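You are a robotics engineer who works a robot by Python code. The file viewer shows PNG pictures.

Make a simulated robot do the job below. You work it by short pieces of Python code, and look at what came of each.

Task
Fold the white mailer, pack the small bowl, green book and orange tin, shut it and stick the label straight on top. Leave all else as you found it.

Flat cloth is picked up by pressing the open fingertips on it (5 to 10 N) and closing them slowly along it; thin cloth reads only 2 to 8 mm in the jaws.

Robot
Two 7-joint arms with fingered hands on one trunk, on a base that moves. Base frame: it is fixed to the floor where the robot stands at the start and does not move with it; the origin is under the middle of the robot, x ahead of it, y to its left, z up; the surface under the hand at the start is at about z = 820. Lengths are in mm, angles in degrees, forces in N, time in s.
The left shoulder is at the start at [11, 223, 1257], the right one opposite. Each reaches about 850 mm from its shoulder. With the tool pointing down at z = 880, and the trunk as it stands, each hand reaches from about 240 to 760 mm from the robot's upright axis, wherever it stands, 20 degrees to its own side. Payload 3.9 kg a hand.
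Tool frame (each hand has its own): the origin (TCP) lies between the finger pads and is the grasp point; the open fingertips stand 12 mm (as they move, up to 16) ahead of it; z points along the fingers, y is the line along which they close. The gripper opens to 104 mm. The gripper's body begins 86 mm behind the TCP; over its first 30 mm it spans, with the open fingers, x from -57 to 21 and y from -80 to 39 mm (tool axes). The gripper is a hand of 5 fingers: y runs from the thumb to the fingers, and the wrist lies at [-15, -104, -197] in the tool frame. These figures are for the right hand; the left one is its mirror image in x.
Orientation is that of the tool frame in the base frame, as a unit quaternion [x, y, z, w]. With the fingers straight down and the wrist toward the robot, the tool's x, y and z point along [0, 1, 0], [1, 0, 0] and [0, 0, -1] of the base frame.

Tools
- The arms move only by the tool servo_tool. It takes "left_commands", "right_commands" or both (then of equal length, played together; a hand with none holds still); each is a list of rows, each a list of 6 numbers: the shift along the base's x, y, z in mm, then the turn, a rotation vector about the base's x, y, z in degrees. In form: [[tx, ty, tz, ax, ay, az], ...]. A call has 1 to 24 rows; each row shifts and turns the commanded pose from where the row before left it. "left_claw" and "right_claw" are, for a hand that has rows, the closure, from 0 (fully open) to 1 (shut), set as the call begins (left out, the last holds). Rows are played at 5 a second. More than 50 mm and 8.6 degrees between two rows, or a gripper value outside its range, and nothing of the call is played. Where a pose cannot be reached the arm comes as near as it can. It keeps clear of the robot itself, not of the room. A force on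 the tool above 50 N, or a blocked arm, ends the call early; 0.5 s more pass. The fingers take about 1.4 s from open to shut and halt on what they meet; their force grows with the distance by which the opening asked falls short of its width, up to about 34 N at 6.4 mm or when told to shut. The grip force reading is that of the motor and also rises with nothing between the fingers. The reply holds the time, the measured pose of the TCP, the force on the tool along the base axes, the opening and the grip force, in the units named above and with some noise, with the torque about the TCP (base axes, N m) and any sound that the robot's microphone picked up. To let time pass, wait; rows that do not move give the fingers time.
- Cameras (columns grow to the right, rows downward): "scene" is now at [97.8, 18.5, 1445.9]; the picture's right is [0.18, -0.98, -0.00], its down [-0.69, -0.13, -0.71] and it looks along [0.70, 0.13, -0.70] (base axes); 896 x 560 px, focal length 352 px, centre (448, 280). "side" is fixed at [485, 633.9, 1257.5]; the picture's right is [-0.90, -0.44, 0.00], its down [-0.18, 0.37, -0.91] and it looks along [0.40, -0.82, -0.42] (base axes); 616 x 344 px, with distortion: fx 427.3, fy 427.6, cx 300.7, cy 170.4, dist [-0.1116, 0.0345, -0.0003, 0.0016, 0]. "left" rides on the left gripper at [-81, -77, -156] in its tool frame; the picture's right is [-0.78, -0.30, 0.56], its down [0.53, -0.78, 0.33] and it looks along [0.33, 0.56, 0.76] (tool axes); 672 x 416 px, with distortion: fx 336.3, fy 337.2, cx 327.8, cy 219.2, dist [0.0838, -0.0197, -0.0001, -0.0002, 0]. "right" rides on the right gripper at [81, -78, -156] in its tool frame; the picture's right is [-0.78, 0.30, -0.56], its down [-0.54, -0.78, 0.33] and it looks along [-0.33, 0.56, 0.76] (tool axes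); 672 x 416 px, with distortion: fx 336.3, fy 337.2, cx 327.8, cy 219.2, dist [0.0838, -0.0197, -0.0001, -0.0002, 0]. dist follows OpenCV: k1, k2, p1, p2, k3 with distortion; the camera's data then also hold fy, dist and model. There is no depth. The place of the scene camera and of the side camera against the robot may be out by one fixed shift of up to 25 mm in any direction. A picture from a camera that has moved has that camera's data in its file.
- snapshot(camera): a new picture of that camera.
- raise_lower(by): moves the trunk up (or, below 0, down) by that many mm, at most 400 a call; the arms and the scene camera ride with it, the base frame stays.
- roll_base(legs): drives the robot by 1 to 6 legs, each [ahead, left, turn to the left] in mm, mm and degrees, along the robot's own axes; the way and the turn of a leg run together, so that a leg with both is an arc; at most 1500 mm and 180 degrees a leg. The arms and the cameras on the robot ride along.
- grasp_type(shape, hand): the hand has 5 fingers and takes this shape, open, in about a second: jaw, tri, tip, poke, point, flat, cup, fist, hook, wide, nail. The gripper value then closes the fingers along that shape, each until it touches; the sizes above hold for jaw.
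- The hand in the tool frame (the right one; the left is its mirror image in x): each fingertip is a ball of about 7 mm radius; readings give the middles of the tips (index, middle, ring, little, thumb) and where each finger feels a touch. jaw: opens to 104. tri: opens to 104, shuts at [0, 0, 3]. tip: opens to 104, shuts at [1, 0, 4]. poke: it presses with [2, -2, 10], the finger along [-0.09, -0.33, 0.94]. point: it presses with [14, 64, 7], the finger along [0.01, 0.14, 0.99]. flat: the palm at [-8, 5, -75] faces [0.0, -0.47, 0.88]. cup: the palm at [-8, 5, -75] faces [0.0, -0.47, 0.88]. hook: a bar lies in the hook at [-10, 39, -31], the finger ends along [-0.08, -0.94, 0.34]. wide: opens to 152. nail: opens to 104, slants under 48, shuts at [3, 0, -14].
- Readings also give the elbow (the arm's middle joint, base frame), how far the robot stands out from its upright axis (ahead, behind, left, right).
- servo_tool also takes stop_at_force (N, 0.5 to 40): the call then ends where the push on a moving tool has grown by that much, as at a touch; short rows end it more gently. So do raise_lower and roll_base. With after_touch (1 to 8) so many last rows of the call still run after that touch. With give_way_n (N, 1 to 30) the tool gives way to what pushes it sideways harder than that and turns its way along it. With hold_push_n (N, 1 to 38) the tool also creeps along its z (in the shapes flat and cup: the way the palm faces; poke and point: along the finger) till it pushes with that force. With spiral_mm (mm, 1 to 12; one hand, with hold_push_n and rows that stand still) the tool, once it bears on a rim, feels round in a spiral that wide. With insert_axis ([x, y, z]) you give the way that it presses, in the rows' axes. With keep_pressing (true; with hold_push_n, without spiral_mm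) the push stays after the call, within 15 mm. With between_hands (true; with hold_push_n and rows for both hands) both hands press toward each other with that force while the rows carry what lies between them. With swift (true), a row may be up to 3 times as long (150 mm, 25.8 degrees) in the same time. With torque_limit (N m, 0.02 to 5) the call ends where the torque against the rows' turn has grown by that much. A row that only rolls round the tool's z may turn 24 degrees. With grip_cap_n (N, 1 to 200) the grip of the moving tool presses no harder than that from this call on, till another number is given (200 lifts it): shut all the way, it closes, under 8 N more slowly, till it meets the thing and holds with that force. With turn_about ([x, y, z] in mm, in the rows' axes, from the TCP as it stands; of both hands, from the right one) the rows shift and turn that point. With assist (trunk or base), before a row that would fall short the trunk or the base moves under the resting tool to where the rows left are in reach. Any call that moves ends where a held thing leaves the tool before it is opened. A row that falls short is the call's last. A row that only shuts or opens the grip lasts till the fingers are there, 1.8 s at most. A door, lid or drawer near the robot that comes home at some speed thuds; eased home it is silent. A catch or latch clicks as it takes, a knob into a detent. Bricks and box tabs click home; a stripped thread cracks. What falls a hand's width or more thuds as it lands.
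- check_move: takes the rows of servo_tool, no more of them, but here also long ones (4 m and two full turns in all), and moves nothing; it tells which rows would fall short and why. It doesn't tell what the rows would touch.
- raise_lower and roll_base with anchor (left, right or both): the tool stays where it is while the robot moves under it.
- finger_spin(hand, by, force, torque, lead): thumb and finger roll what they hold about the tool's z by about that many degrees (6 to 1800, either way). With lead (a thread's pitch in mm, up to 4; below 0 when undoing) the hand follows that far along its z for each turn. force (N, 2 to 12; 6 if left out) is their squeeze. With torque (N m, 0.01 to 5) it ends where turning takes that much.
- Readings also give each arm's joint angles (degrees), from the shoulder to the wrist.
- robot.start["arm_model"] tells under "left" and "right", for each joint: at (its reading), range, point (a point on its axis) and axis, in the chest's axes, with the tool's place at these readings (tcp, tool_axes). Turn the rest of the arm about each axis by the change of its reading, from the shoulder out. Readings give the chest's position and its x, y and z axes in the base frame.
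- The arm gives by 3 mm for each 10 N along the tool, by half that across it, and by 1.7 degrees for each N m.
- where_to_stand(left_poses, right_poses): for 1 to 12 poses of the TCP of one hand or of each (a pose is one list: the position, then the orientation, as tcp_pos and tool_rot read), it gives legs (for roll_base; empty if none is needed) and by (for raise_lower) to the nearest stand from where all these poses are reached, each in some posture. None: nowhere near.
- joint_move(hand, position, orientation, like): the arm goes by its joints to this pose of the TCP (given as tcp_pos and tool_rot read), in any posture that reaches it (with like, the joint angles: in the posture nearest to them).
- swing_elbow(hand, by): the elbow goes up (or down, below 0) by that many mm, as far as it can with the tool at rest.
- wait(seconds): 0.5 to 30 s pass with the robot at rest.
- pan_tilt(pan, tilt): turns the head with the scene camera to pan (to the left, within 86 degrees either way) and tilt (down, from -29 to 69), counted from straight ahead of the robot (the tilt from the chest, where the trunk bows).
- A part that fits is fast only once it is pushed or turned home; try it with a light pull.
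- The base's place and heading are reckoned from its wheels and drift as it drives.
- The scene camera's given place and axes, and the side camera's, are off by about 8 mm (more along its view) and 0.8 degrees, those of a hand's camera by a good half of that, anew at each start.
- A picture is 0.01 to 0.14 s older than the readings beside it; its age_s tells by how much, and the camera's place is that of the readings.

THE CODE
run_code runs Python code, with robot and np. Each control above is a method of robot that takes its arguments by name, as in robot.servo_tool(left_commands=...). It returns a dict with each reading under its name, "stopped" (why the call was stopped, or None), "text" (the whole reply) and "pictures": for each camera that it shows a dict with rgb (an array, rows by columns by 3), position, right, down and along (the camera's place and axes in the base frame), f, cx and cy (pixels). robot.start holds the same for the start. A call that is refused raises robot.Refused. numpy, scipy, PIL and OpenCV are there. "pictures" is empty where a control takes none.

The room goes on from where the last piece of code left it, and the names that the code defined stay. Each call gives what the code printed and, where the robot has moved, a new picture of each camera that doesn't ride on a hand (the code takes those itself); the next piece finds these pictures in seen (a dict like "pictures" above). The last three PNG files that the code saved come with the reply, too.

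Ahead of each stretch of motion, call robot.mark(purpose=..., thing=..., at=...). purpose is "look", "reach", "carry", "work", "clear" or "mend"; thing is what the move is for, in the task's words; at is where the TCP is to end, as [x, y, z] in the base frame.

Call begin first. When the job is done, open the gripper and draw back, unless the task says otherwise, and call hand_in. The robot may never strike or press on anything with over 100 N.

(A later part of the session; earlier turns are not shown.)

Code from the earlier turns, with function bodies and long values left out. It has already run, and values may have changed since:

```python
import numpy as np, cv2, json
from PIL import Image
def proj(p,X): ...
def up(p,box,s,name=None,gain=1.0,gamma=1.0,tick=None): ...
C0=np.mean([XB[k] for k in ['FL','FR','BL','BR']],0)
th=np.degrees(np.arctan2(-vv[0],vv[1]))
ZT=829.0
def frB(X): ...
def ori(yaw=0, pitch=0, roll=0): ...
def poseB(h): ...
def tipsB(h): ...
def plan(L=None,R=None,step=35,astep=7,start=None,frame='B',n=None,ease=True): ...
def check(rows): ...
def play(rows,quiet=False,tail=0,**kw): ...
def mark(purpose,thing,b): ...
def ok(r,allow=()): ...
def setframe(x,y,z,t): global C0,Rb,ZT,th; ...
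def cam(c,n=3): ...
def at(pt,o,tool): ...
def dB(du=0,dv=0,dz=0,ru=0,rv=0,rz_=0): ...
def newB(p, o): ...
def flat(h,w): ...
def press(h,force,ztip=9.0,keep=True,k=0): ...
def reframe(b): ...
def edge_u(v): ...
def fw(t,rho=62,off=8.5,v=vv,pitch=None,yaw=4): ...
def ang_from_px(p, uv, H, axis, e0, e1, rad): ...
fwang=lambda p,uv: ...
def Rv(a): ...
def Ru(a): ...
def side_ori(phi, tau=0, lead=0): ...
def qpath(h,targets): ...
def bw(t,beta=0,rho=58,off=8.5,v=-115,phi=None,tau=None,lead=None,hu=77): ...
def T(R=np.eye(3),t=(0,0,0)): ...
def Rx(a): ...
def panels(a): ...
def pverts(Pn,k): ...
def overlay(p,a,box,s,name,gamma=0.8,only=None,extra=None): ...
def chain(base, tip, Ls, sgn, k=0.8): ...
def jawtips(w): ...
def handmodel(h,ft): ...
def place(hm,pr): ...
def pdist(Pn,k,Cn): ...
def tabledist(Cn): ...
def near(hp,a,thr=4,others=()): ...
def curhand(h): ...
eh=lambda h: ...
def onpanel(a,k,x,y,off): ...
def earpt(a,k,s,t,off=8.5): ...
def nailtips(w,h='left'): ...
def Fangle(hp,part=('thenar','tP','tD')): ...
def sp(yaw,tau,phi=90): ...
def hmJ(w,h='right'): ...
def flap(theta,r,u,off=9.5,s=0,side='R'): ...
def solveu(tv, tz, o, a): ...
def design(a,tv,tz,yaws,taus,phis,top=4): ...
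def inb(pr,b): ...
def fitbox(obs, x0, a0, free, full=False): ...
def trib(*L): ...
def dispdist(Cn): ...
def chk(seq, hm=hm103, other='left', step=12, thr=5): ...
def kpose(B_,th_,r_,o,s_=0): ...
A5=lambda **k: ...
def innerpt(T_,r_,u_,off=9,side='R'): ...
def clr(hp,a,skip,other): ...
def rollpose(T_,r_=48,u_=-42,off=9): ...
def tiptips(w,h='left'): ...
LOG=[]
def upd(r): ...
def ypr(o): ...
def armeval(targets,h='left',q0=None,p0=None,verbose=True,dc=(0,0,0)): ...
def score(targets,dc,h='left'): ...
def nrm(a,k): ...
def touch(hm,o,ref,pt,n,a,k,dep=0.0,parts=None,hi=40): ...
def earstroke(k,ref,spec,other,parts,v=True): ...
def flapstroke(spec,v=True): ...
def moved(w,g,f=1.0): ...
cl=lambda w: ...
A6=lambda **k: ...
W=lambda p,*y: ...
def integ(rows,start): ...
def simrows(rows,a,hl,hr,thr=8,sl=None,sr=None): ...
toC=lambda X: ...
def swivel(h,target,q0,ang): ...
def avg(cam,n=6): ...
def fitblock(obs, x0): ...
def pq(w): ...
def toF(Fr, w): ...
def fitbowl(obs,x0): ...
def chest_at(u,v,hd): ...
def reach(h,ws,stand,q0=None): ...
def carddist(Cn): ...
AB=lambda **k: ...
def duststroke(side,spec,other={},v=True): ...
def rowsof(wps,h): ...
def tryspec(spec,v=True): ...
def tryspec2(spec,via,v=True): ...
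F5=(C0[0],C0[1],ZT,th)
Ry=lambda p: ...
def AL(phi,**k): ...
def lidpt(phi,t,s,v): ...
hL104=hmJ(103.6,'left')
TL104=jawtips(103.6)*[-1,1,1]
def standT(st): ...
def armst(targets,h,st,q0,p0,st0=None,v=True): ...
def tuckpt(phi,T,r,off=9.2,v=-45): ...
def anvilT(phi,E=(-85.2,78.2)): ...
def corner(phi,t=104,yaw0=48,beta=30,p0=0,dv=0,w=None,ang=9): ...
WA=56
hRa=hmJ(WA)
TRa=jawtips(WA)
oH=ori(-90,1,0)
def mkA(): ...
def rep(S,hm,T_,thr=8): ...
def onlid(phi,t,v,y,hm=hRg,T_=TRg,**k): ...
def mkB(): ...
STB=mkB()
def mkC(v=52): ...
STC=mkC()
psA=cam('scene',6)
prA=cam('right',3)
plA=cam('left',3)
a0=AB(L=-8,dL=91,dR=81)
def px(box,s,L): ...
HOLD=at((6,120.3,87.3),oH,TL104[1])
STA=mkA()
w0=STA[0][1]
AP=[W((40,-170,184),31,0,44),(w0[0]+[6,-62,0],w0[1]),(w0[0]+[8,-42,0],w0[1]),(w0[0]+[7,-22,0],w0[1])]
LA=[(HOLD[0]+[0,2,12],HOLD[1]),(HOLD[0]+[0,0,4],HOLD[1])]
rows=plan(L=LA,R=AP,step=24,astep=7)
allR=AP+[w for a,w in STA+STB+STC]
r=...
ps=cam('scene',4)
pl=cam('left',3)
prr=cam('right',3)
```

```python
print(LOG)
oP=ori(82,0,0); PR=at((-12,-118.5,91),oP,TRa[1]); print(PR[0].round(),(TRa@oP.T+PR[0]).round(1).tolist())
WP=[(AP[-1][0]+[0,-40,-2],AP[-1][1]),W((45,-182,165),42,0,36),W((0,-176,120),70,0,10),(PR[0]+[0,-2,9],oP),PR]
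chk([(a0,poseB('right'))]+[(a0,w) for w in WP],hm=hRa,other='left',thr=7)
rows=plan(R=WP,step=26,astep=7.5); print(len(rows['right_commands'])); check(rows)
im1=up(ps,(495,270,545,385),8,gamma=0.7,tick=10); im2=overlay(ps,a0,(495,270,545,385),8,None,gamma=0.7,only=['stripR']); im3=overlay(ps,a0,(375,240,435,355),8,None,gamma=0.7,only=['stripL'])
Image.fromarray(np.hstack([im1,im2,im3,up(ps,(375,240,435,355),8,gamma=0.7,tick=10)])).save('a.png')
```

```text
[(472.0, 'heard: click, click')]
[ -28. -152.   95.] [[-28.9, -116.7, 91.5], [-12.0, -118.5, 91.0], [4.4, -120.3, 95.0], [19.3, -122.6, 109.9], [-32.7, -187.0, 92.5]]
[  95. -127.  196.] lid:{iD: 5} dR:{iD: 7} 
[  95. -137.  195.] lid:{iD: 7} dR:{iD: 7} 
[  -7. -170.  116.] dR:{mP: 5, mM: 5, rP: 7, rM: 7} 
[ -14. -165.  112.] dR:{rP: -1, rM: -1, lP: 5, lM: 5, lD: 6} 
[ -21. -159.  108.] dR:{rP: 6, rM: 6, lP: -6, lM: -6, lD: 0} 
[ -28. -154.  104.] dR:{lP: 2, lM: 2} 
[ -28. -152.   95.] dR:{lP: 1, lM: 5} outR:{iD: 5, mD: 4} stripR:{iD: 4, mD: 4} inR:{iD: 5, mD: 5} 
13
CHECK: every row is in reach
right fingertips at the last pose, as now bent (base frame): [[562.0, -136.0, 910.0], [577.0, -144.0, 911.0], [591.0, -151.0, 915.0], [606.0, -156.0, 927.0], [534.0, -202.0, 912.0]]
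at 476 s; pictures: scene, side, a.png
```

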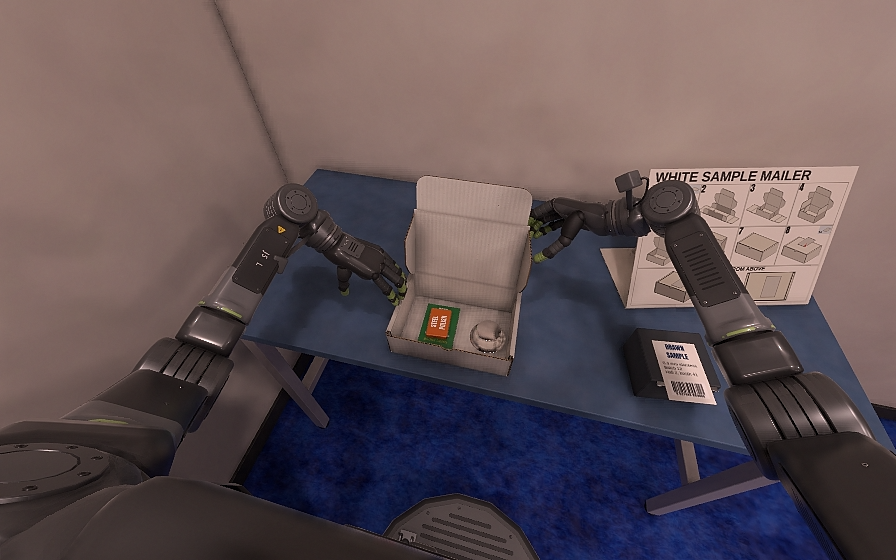

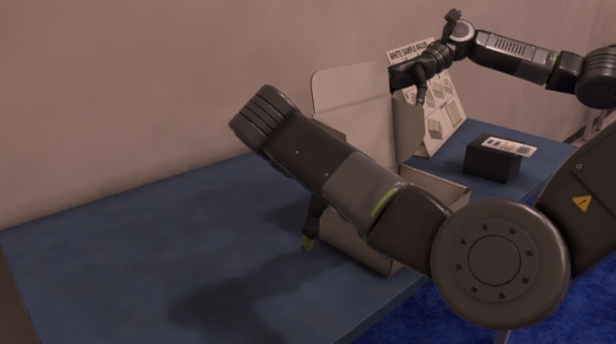

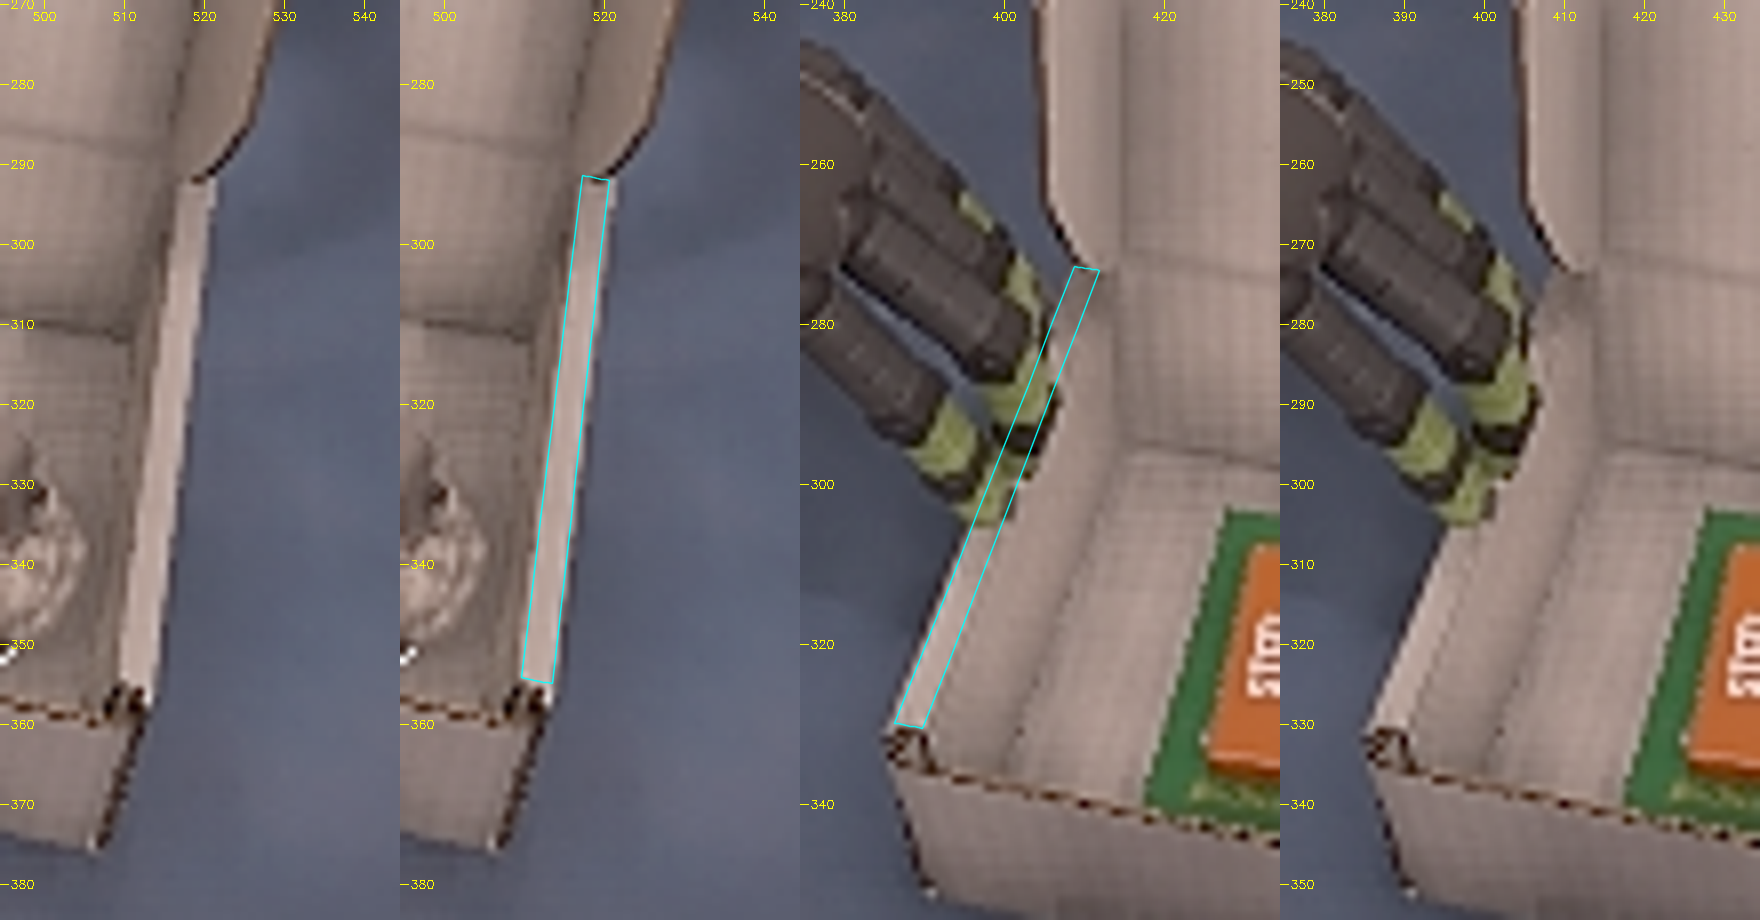

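```python
oP=ori(84,8,0); PR=at((-20,-116.5,91),oP,TRa[1]); print(PR[0].round(),(TRa@oP.T+PR[0]).round(1).tolist())
WP=[(AP[-1][0]+[2,-42,0],AP[-1][1]),W((42,-188,168),42,2,36),W((-18,-184,122),70,6,10),(PR[0]+[0,-3,9],oP),PR]
chk([(a0,poseB('right'))]+[(a0,w) for w in WP],hm=hRa,other='left',thr=7)
rows=plan(R=WP,step=26,astep=7.5); c=robot.check_move(**rows); assert 'every row' in c['text']
mark('reach','right wall of the white mailer',PR[0])
r=ok(play(rows)); tp=tipsB('right'); print(tp.round(1))
prr=cam('right',3); ps=cam('scene',3)
overlay(prr,a0,(200,110,500,330),3.6,'a.png',only=['outR','stripR','dR'])
overlay(ps,a0,(440,240,600,390),6,'b.png',only=['stripR','dR'])
```

```text
[ -35. -150.   90.] [[-37.0, -115.3, 91.5], [-20.0, -116.5, 91.0], [-3.6, -118.3, 95.0], [11.1, -122.1, 109.7], [-38.3, -185.2, 82.7]]
[  95. -128.  197.] lid:{iD: 6} dR:{iD: 7} 
[ -30. -161.  105.] dR:{lP: 5, lM: 5} 
[ -35. -150.   90.] eFR:{iD: 6} outR:{iD: 6, mD: 5} stripR:{iD: 4, mD: 4} inR:{iD: 4, mD: 4} 
t 482.3 stopped None
l B [ -7.2 174.8  85.6] ypr [-90.    3.6   0.5] F [-0.3  0.6 22.8] M [-1.25  0.05  0.  ] w 94.8 g 0.1 jaw
r B [ -32.2 -149.7   91.1] ypr [83.6  7.9  0.2] F [-0.3 -0.  -0.7] M [ 0.04 -0.02  0.  ] w 55.7 g 0.1 jaw
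  | left_still pressing with: 22
  | left_touch: [[-8.4, 57.4, 11.1], [11.1, 59.8, 10.3], -, -, -]
  | right joints allow a turn about the tool's z of: [140.0, -140.0]
  | stops so far: 2
[[ -34.8 -113.8   91.7]
 [ -17.7 -115.4   91.7]
 [  -1.3 -118.6   95.7]
 [  13.3 -118.6  108.4]
 [ -36.3 -184.5   82.8]]
at 484 s; pictures: scene, side, a.png, b.png
```

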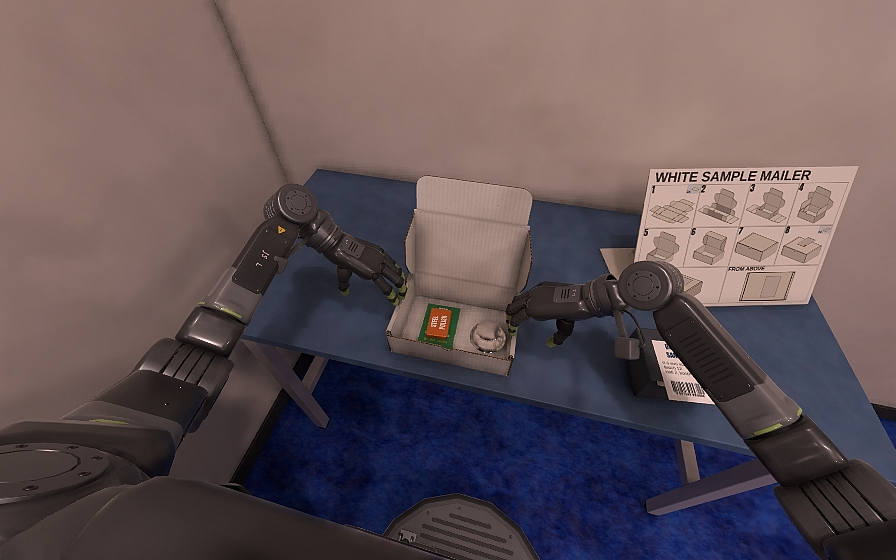

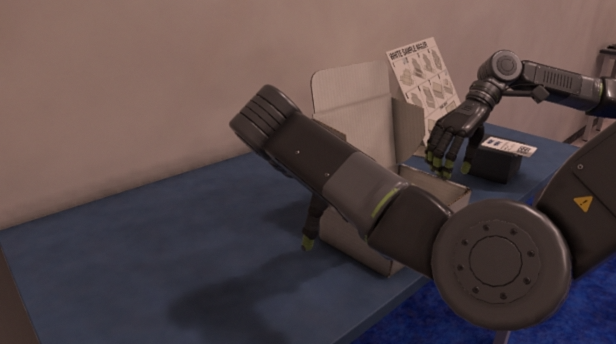

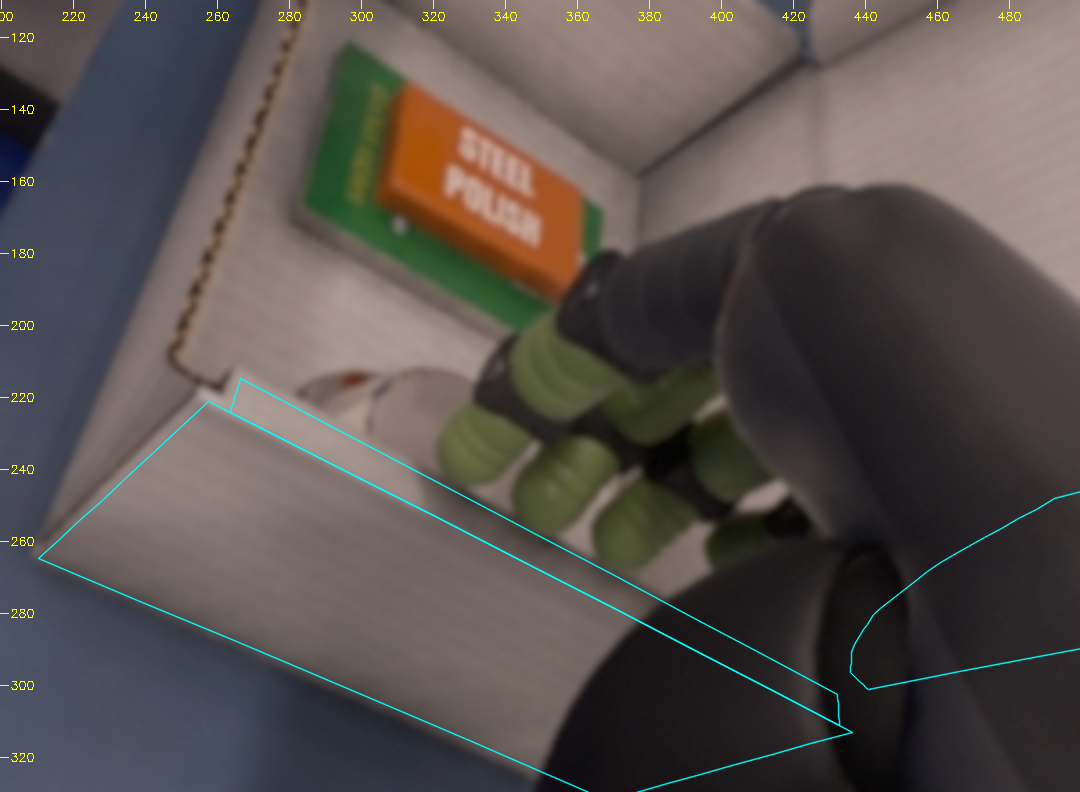

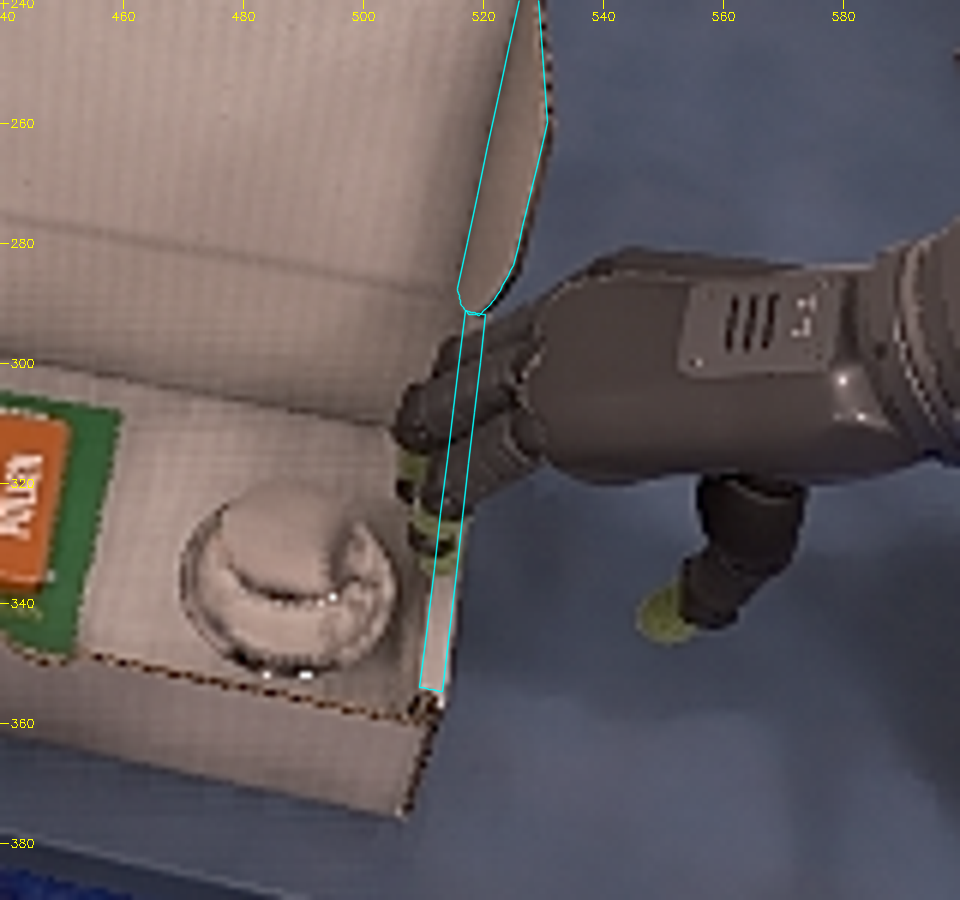

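```python
mark('work','right wall of the white mailer',PR[0]+[0,-2,-6])
r=ok(play({'right_commands':[dB(0,-2.6,-2),dB(0,-1,-2),dB(0,-0.5,-1.5),dB(0,-0.3,-1),dB(),dB()]},hold_push_n=22))
print(tipsB('right').round(1))
prr=cam('right',2)
overlay(prr,a0,(200,110,500,330),3.6,'a.png',only=['outR','stripR','dR'])
```

```text
t 485.6 stopped None
l B [ -6.1 174.1  86.9] ypr [-89.7   3.4   0.8] F [ 2.9  1.4 20.1] M [-1.24  0.03  0.11] w 95.2 g 0.1 jaw
r B [ -32.5 -149.3   84.4] ypr [83.8 10.1 -0.6] F [-2.4 -0.5 24.1] M [ 0.77 -0.24  0.07] w 56.9 g 0.0 jaw
  | left_mean force: [2.7, -0.62, 20.81]
  | left_still pressing with: 22
  | left_touch: [[-8.4, 58.2, 10.7], [11.4, 60.5, 9.8], -, -, -]
  | right_mean force: [-1.81, -0.04, 21.97]
  | right_touch: [-, [-8.4, 33.5, 10.7], -, -, -]
  | right joints allow a turn about the tool's z of: [130.0, -140.0]
  | stops so far: 2
[[ -35.3 -112.9   86.9]
 [ -18.  -115.1   86.6]
 [  -1.6 -118.5   90.7]
 [  12.8 -118.9  103.7]
 [ -36.3 -183.9   74.7]]
at 486 s; pictures: scene, side, a.png
```

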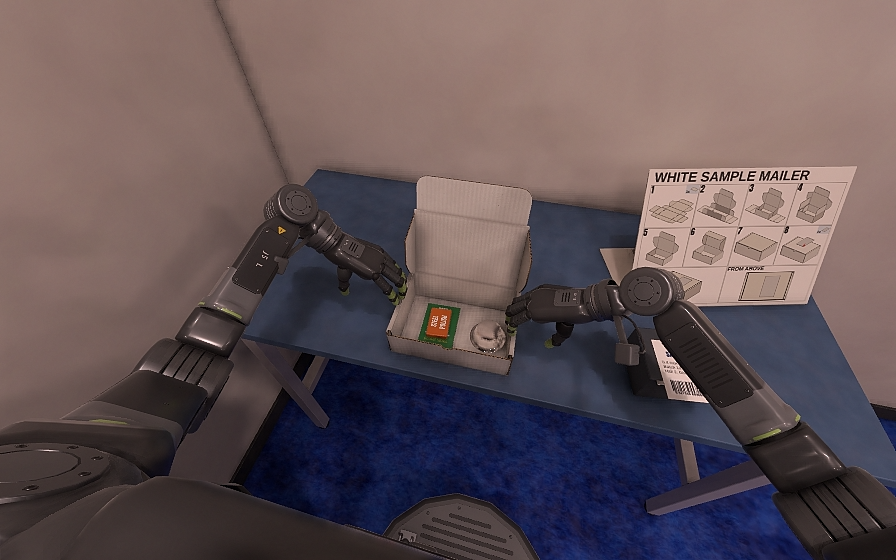

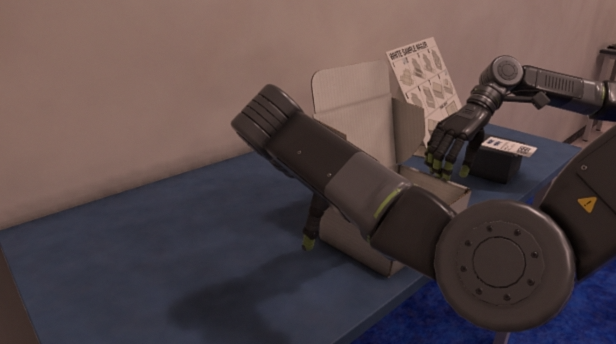

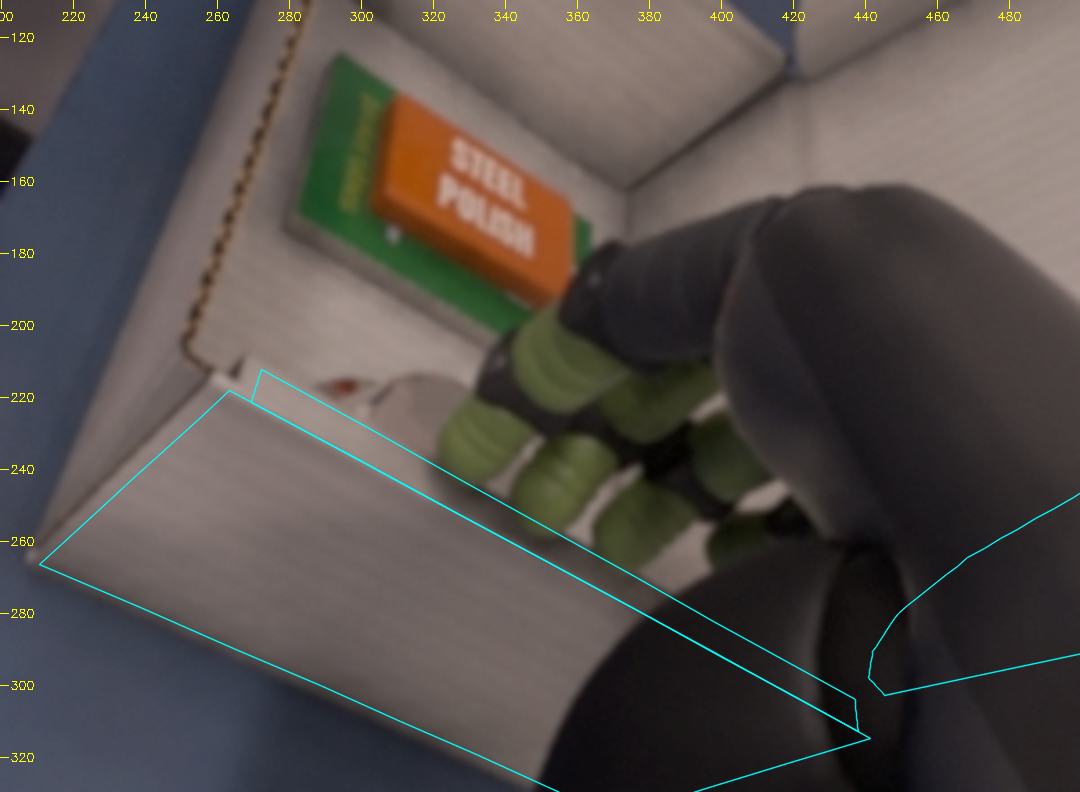

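```python
pl=cam('left',8); prr=cam('right',8); ps=cam('scene',6)
up(pl,(190,0,400,160),6,'a.png',gamma=0.7,gain=1.2,tick=20)
up(prr,(270,60,440,200),7,'b.png',gamma=0.7,gain=1.2,tick=20)
up(ps,(375,260,535,385),8,'c.png',gamma=0.8,gain=1.1,tick=10);
```

```text
at 492 s; pictures: a.png, b.png, c.png
```

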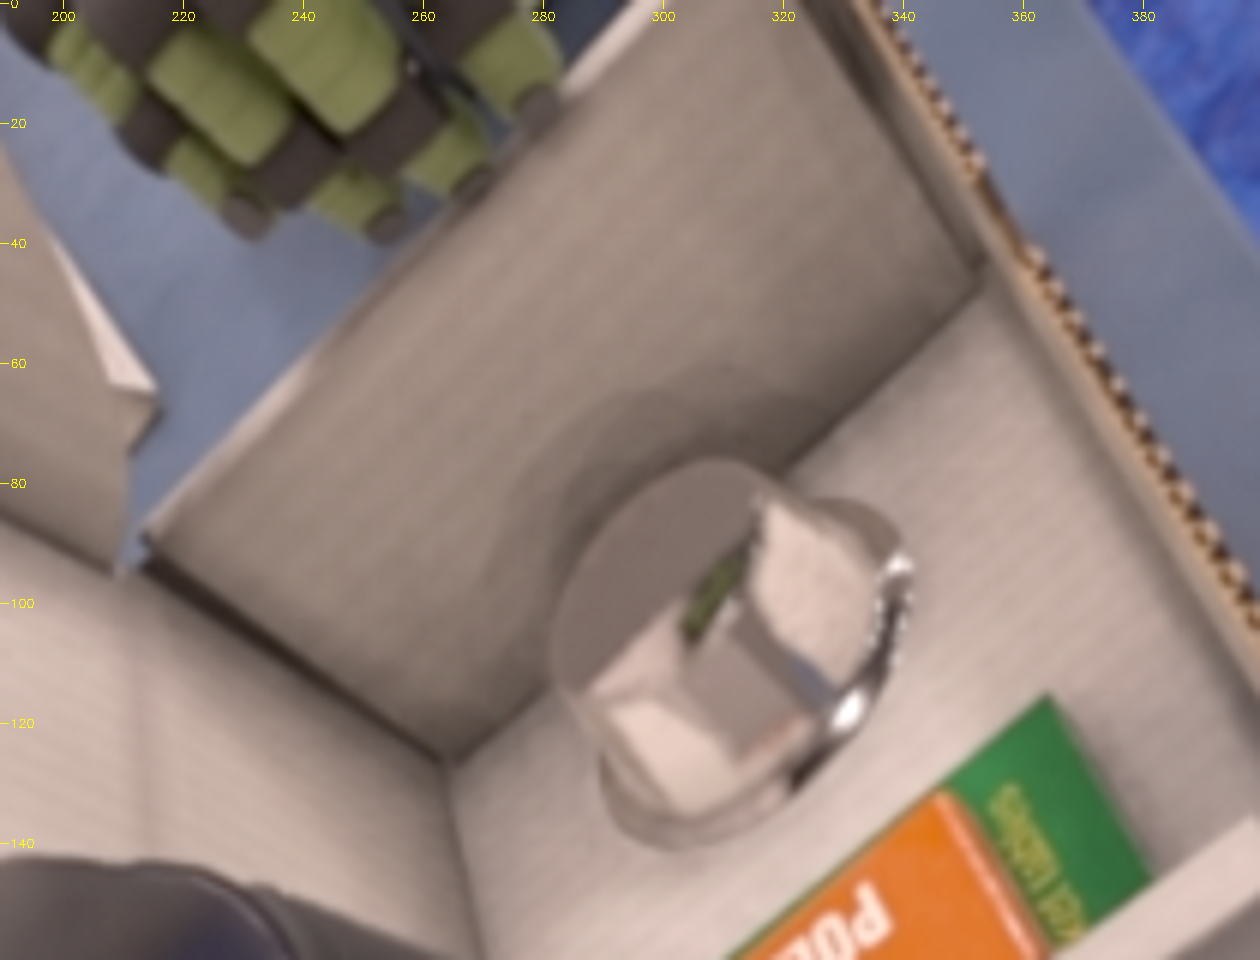

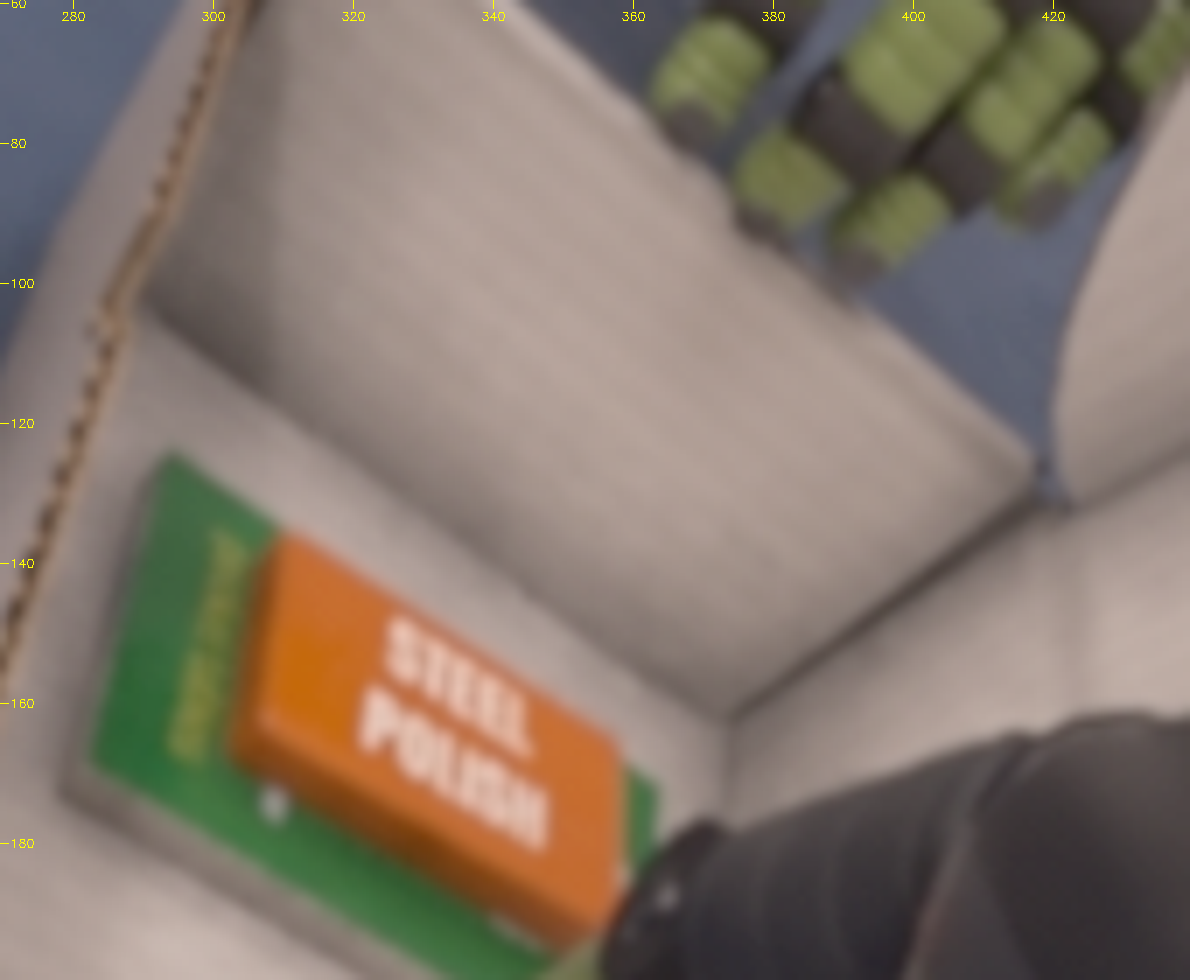

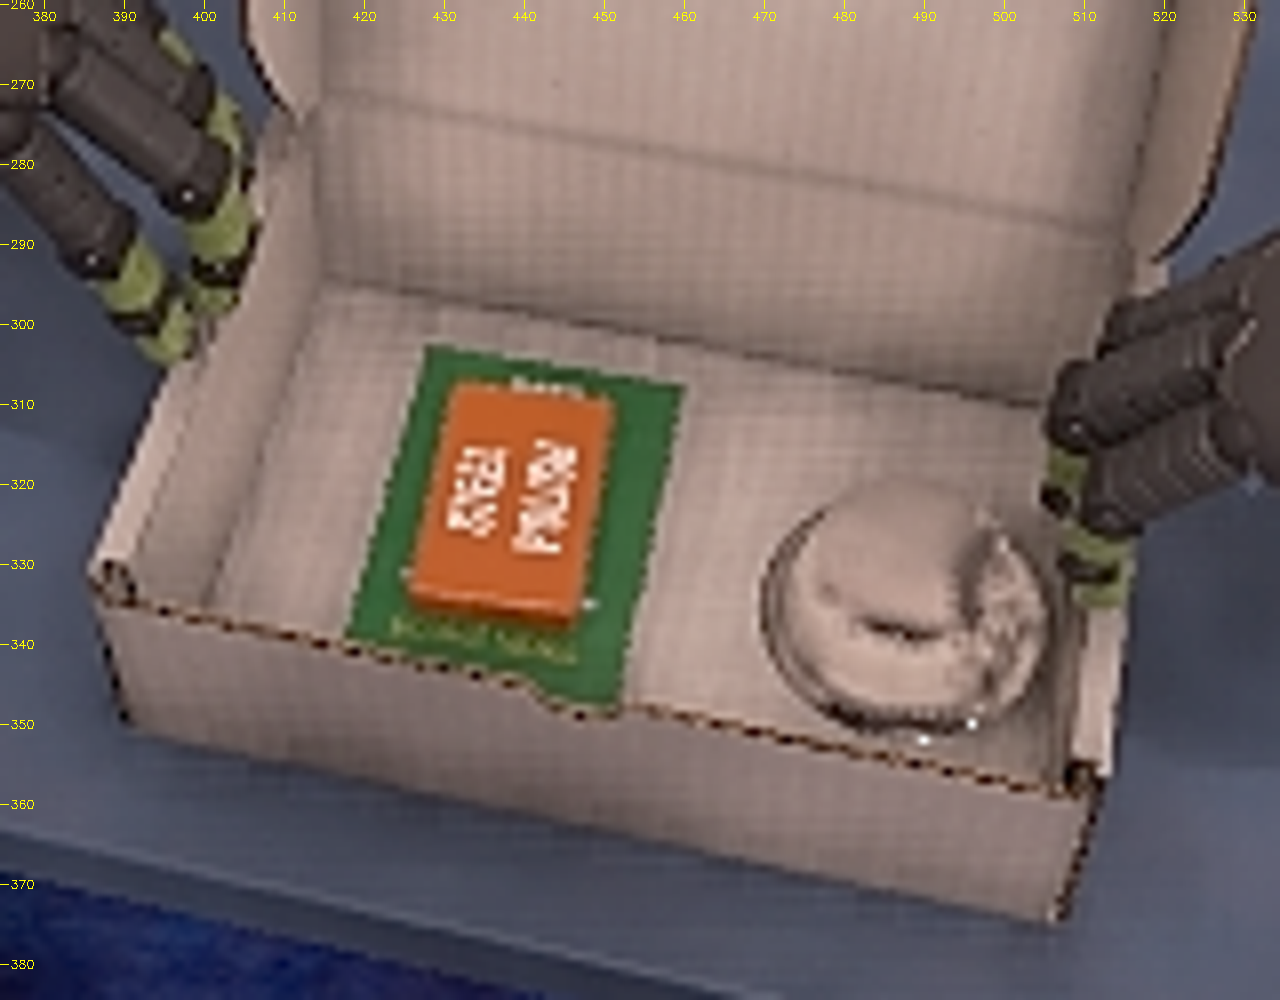

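```python
def rectify(p,org,e1,e2,n1,n2,s=6,gain=1.2):
    a,b=np.meshgrid(np.arange(n1*s)/s,np.arange(n2*s)/s); X=np.array(org)+a[...,None]*np.array(e1)+b[...,None]*np.array(e2)
    uv=proj(p,frB(X.reshape(-1,3))).reshape(a.shape+(2,)).astype(np.float32)
    im=cv2.remap(p['rgb'].astype(np.float32),uv[...,0],uv[...,1],cv2.INTER_CUBIC); g=im.mean(2); lo,hi=np.percentile(g,[3,99.5])
    return np.clip((im-lo*0.8)/(hi-lo*0.8)*255,0,255).astype(np.uint8)
cur=(C0.copy(),th)
def inF(Fr,f):
    setframe(*Fr); o=f(); setframe(cur[0][0],cur[0][1],ZT,cur[1]); return o
rl=lambda p:rectify(p,(-90,112,25),(1,0,0),(0,0,-1),180,45,s=7)
rr=lambda p:rectify(p,(-90,-112,25),(1,0,0),(0,0,-1),180,45,s=7)
Image.fromarray(np.vstack([inF(F5,lambda:rl(prA)),rl(prr),inF(F5,lambda:rl(psA)),rl(ps)])).save('a.png')
Image.fromarray(np.vstack([inF(F5,lambda:rr(plA)),rr(pl),inF(F5,lambda:rr(psA))])).save('b.png')
```

```text
at 492 s; pictures: a.png, b.png
```

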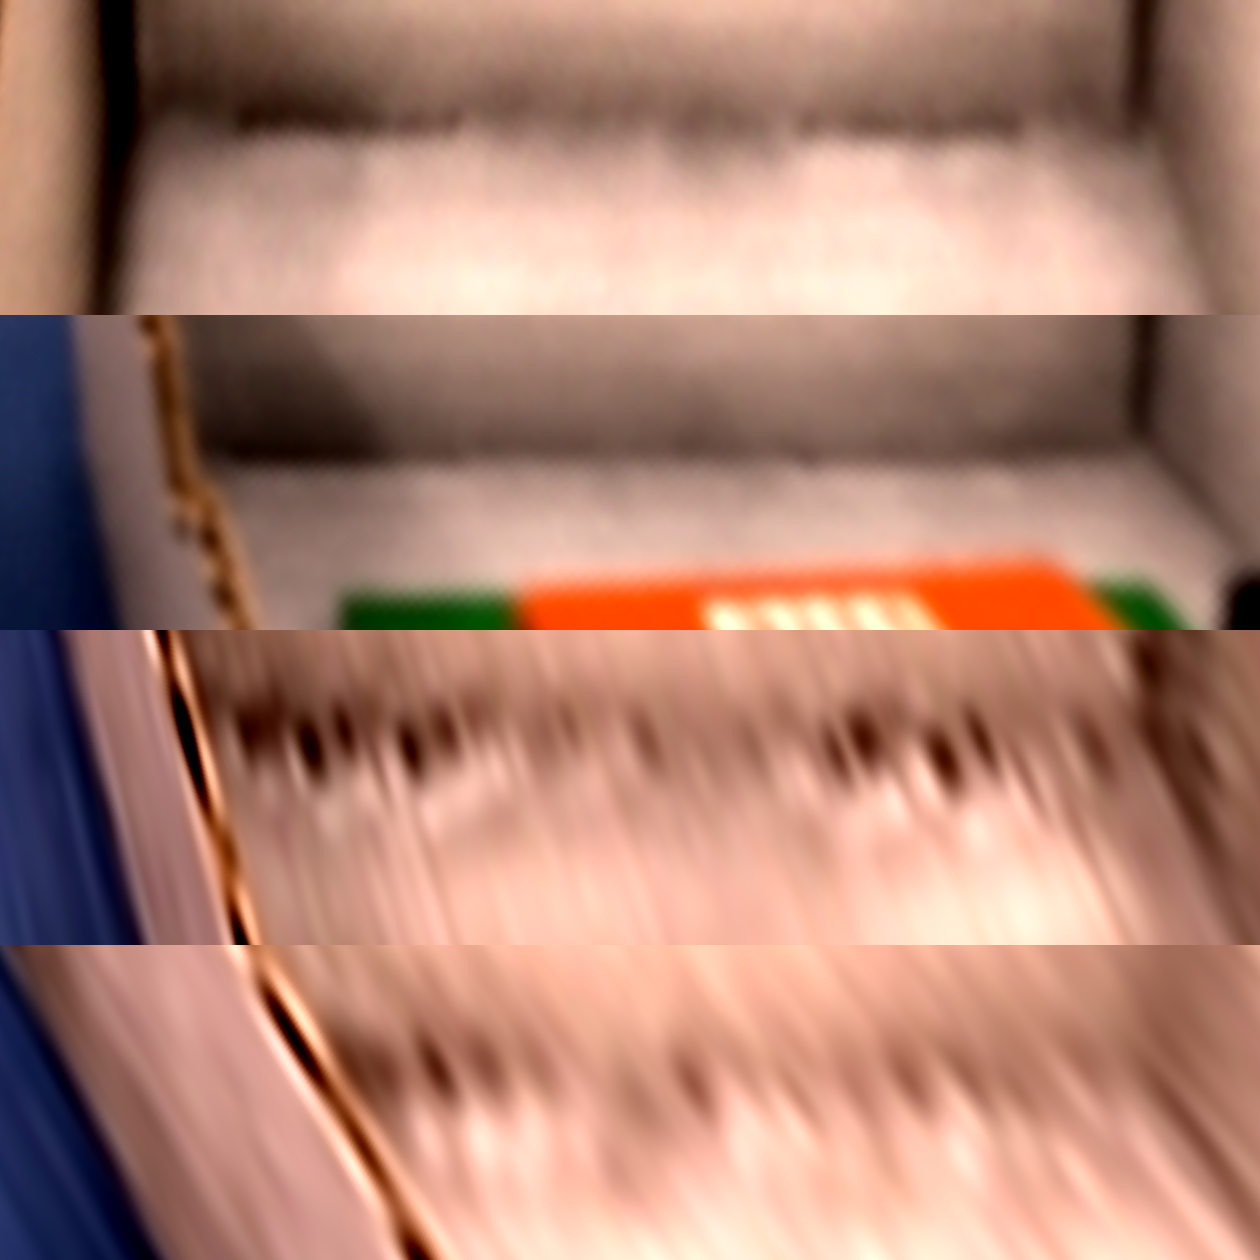

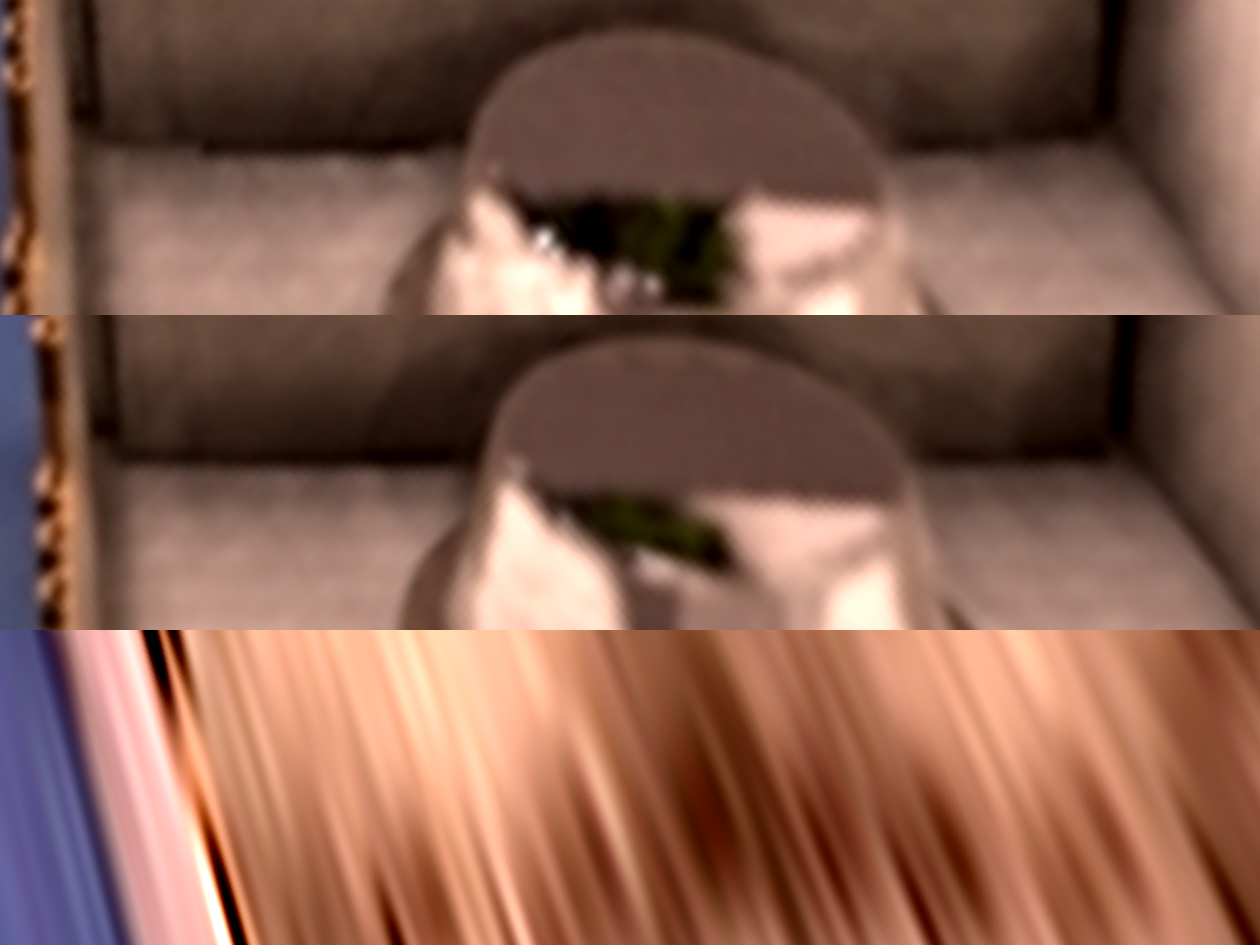

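```python
mark('work','right wall of the white mailer',poseB('right')[0]+[0,2,-1])
r=ok(play({'right_commands':[dB(0,0.8,-1),dB(0,0.8,-1),dB(0,0.8,0),dB(0,0.6,0),dB(),dB()]},hold_push_n=32))
print(tipsB('right').round(1))
pl2=cam('left',6); prr2=cam('right',2)
Image.fromarray(np.vstack([inF(F5,lambda:rr(plA)),rr(pl),rr(pl2)])).save('b.png')
overlay(prr2,a0,(200,110,500,330),3.6,'a.png',only=['outR','stripR','dR'])
```

```text
t 494.4 stopped None
l B [ -6.  174.2  86.8] ypr [-89.7   3.5   0.7] F [ 2.2  1.4 21.4] M [-1.29 -0.02  0.08] w 95.7 g 0.0 jaw
r B [ -32.4 -145.8   82.4] ypr [83.9 10.9 -1.1] F [-5.7 -5.2 32.3] M [ 1.04 -0.34  0.11] w 56.1 g 0.1 jaw
  | left_mean force: [3.16, 0.81, 21.68]
  | left_still pressing with: 22
  | left_touch: [[-9.8, 57.8, 9.8], [11.2, 59.8, 10.6], -, -, -]
  | right_mean force: [-5.76, -2.21, 31.54]
  | right_touch: [-, [-8.1, 31.9, 10.5], -, -, -]
  | right joints allow a turn about the tool's z of: [130.0, -140.0]
  | stops so far: 2
[[ -34.7 -110.    85.7]
 [ -18.5 -114.6   85.6]
 [  -1.7 -115.    89.4]
 [  12.6 -115.6  102.4]
 [ -36.1 -180.2   72.2]]
at 496 s; pictures: scene, side, b.png, a.png
```

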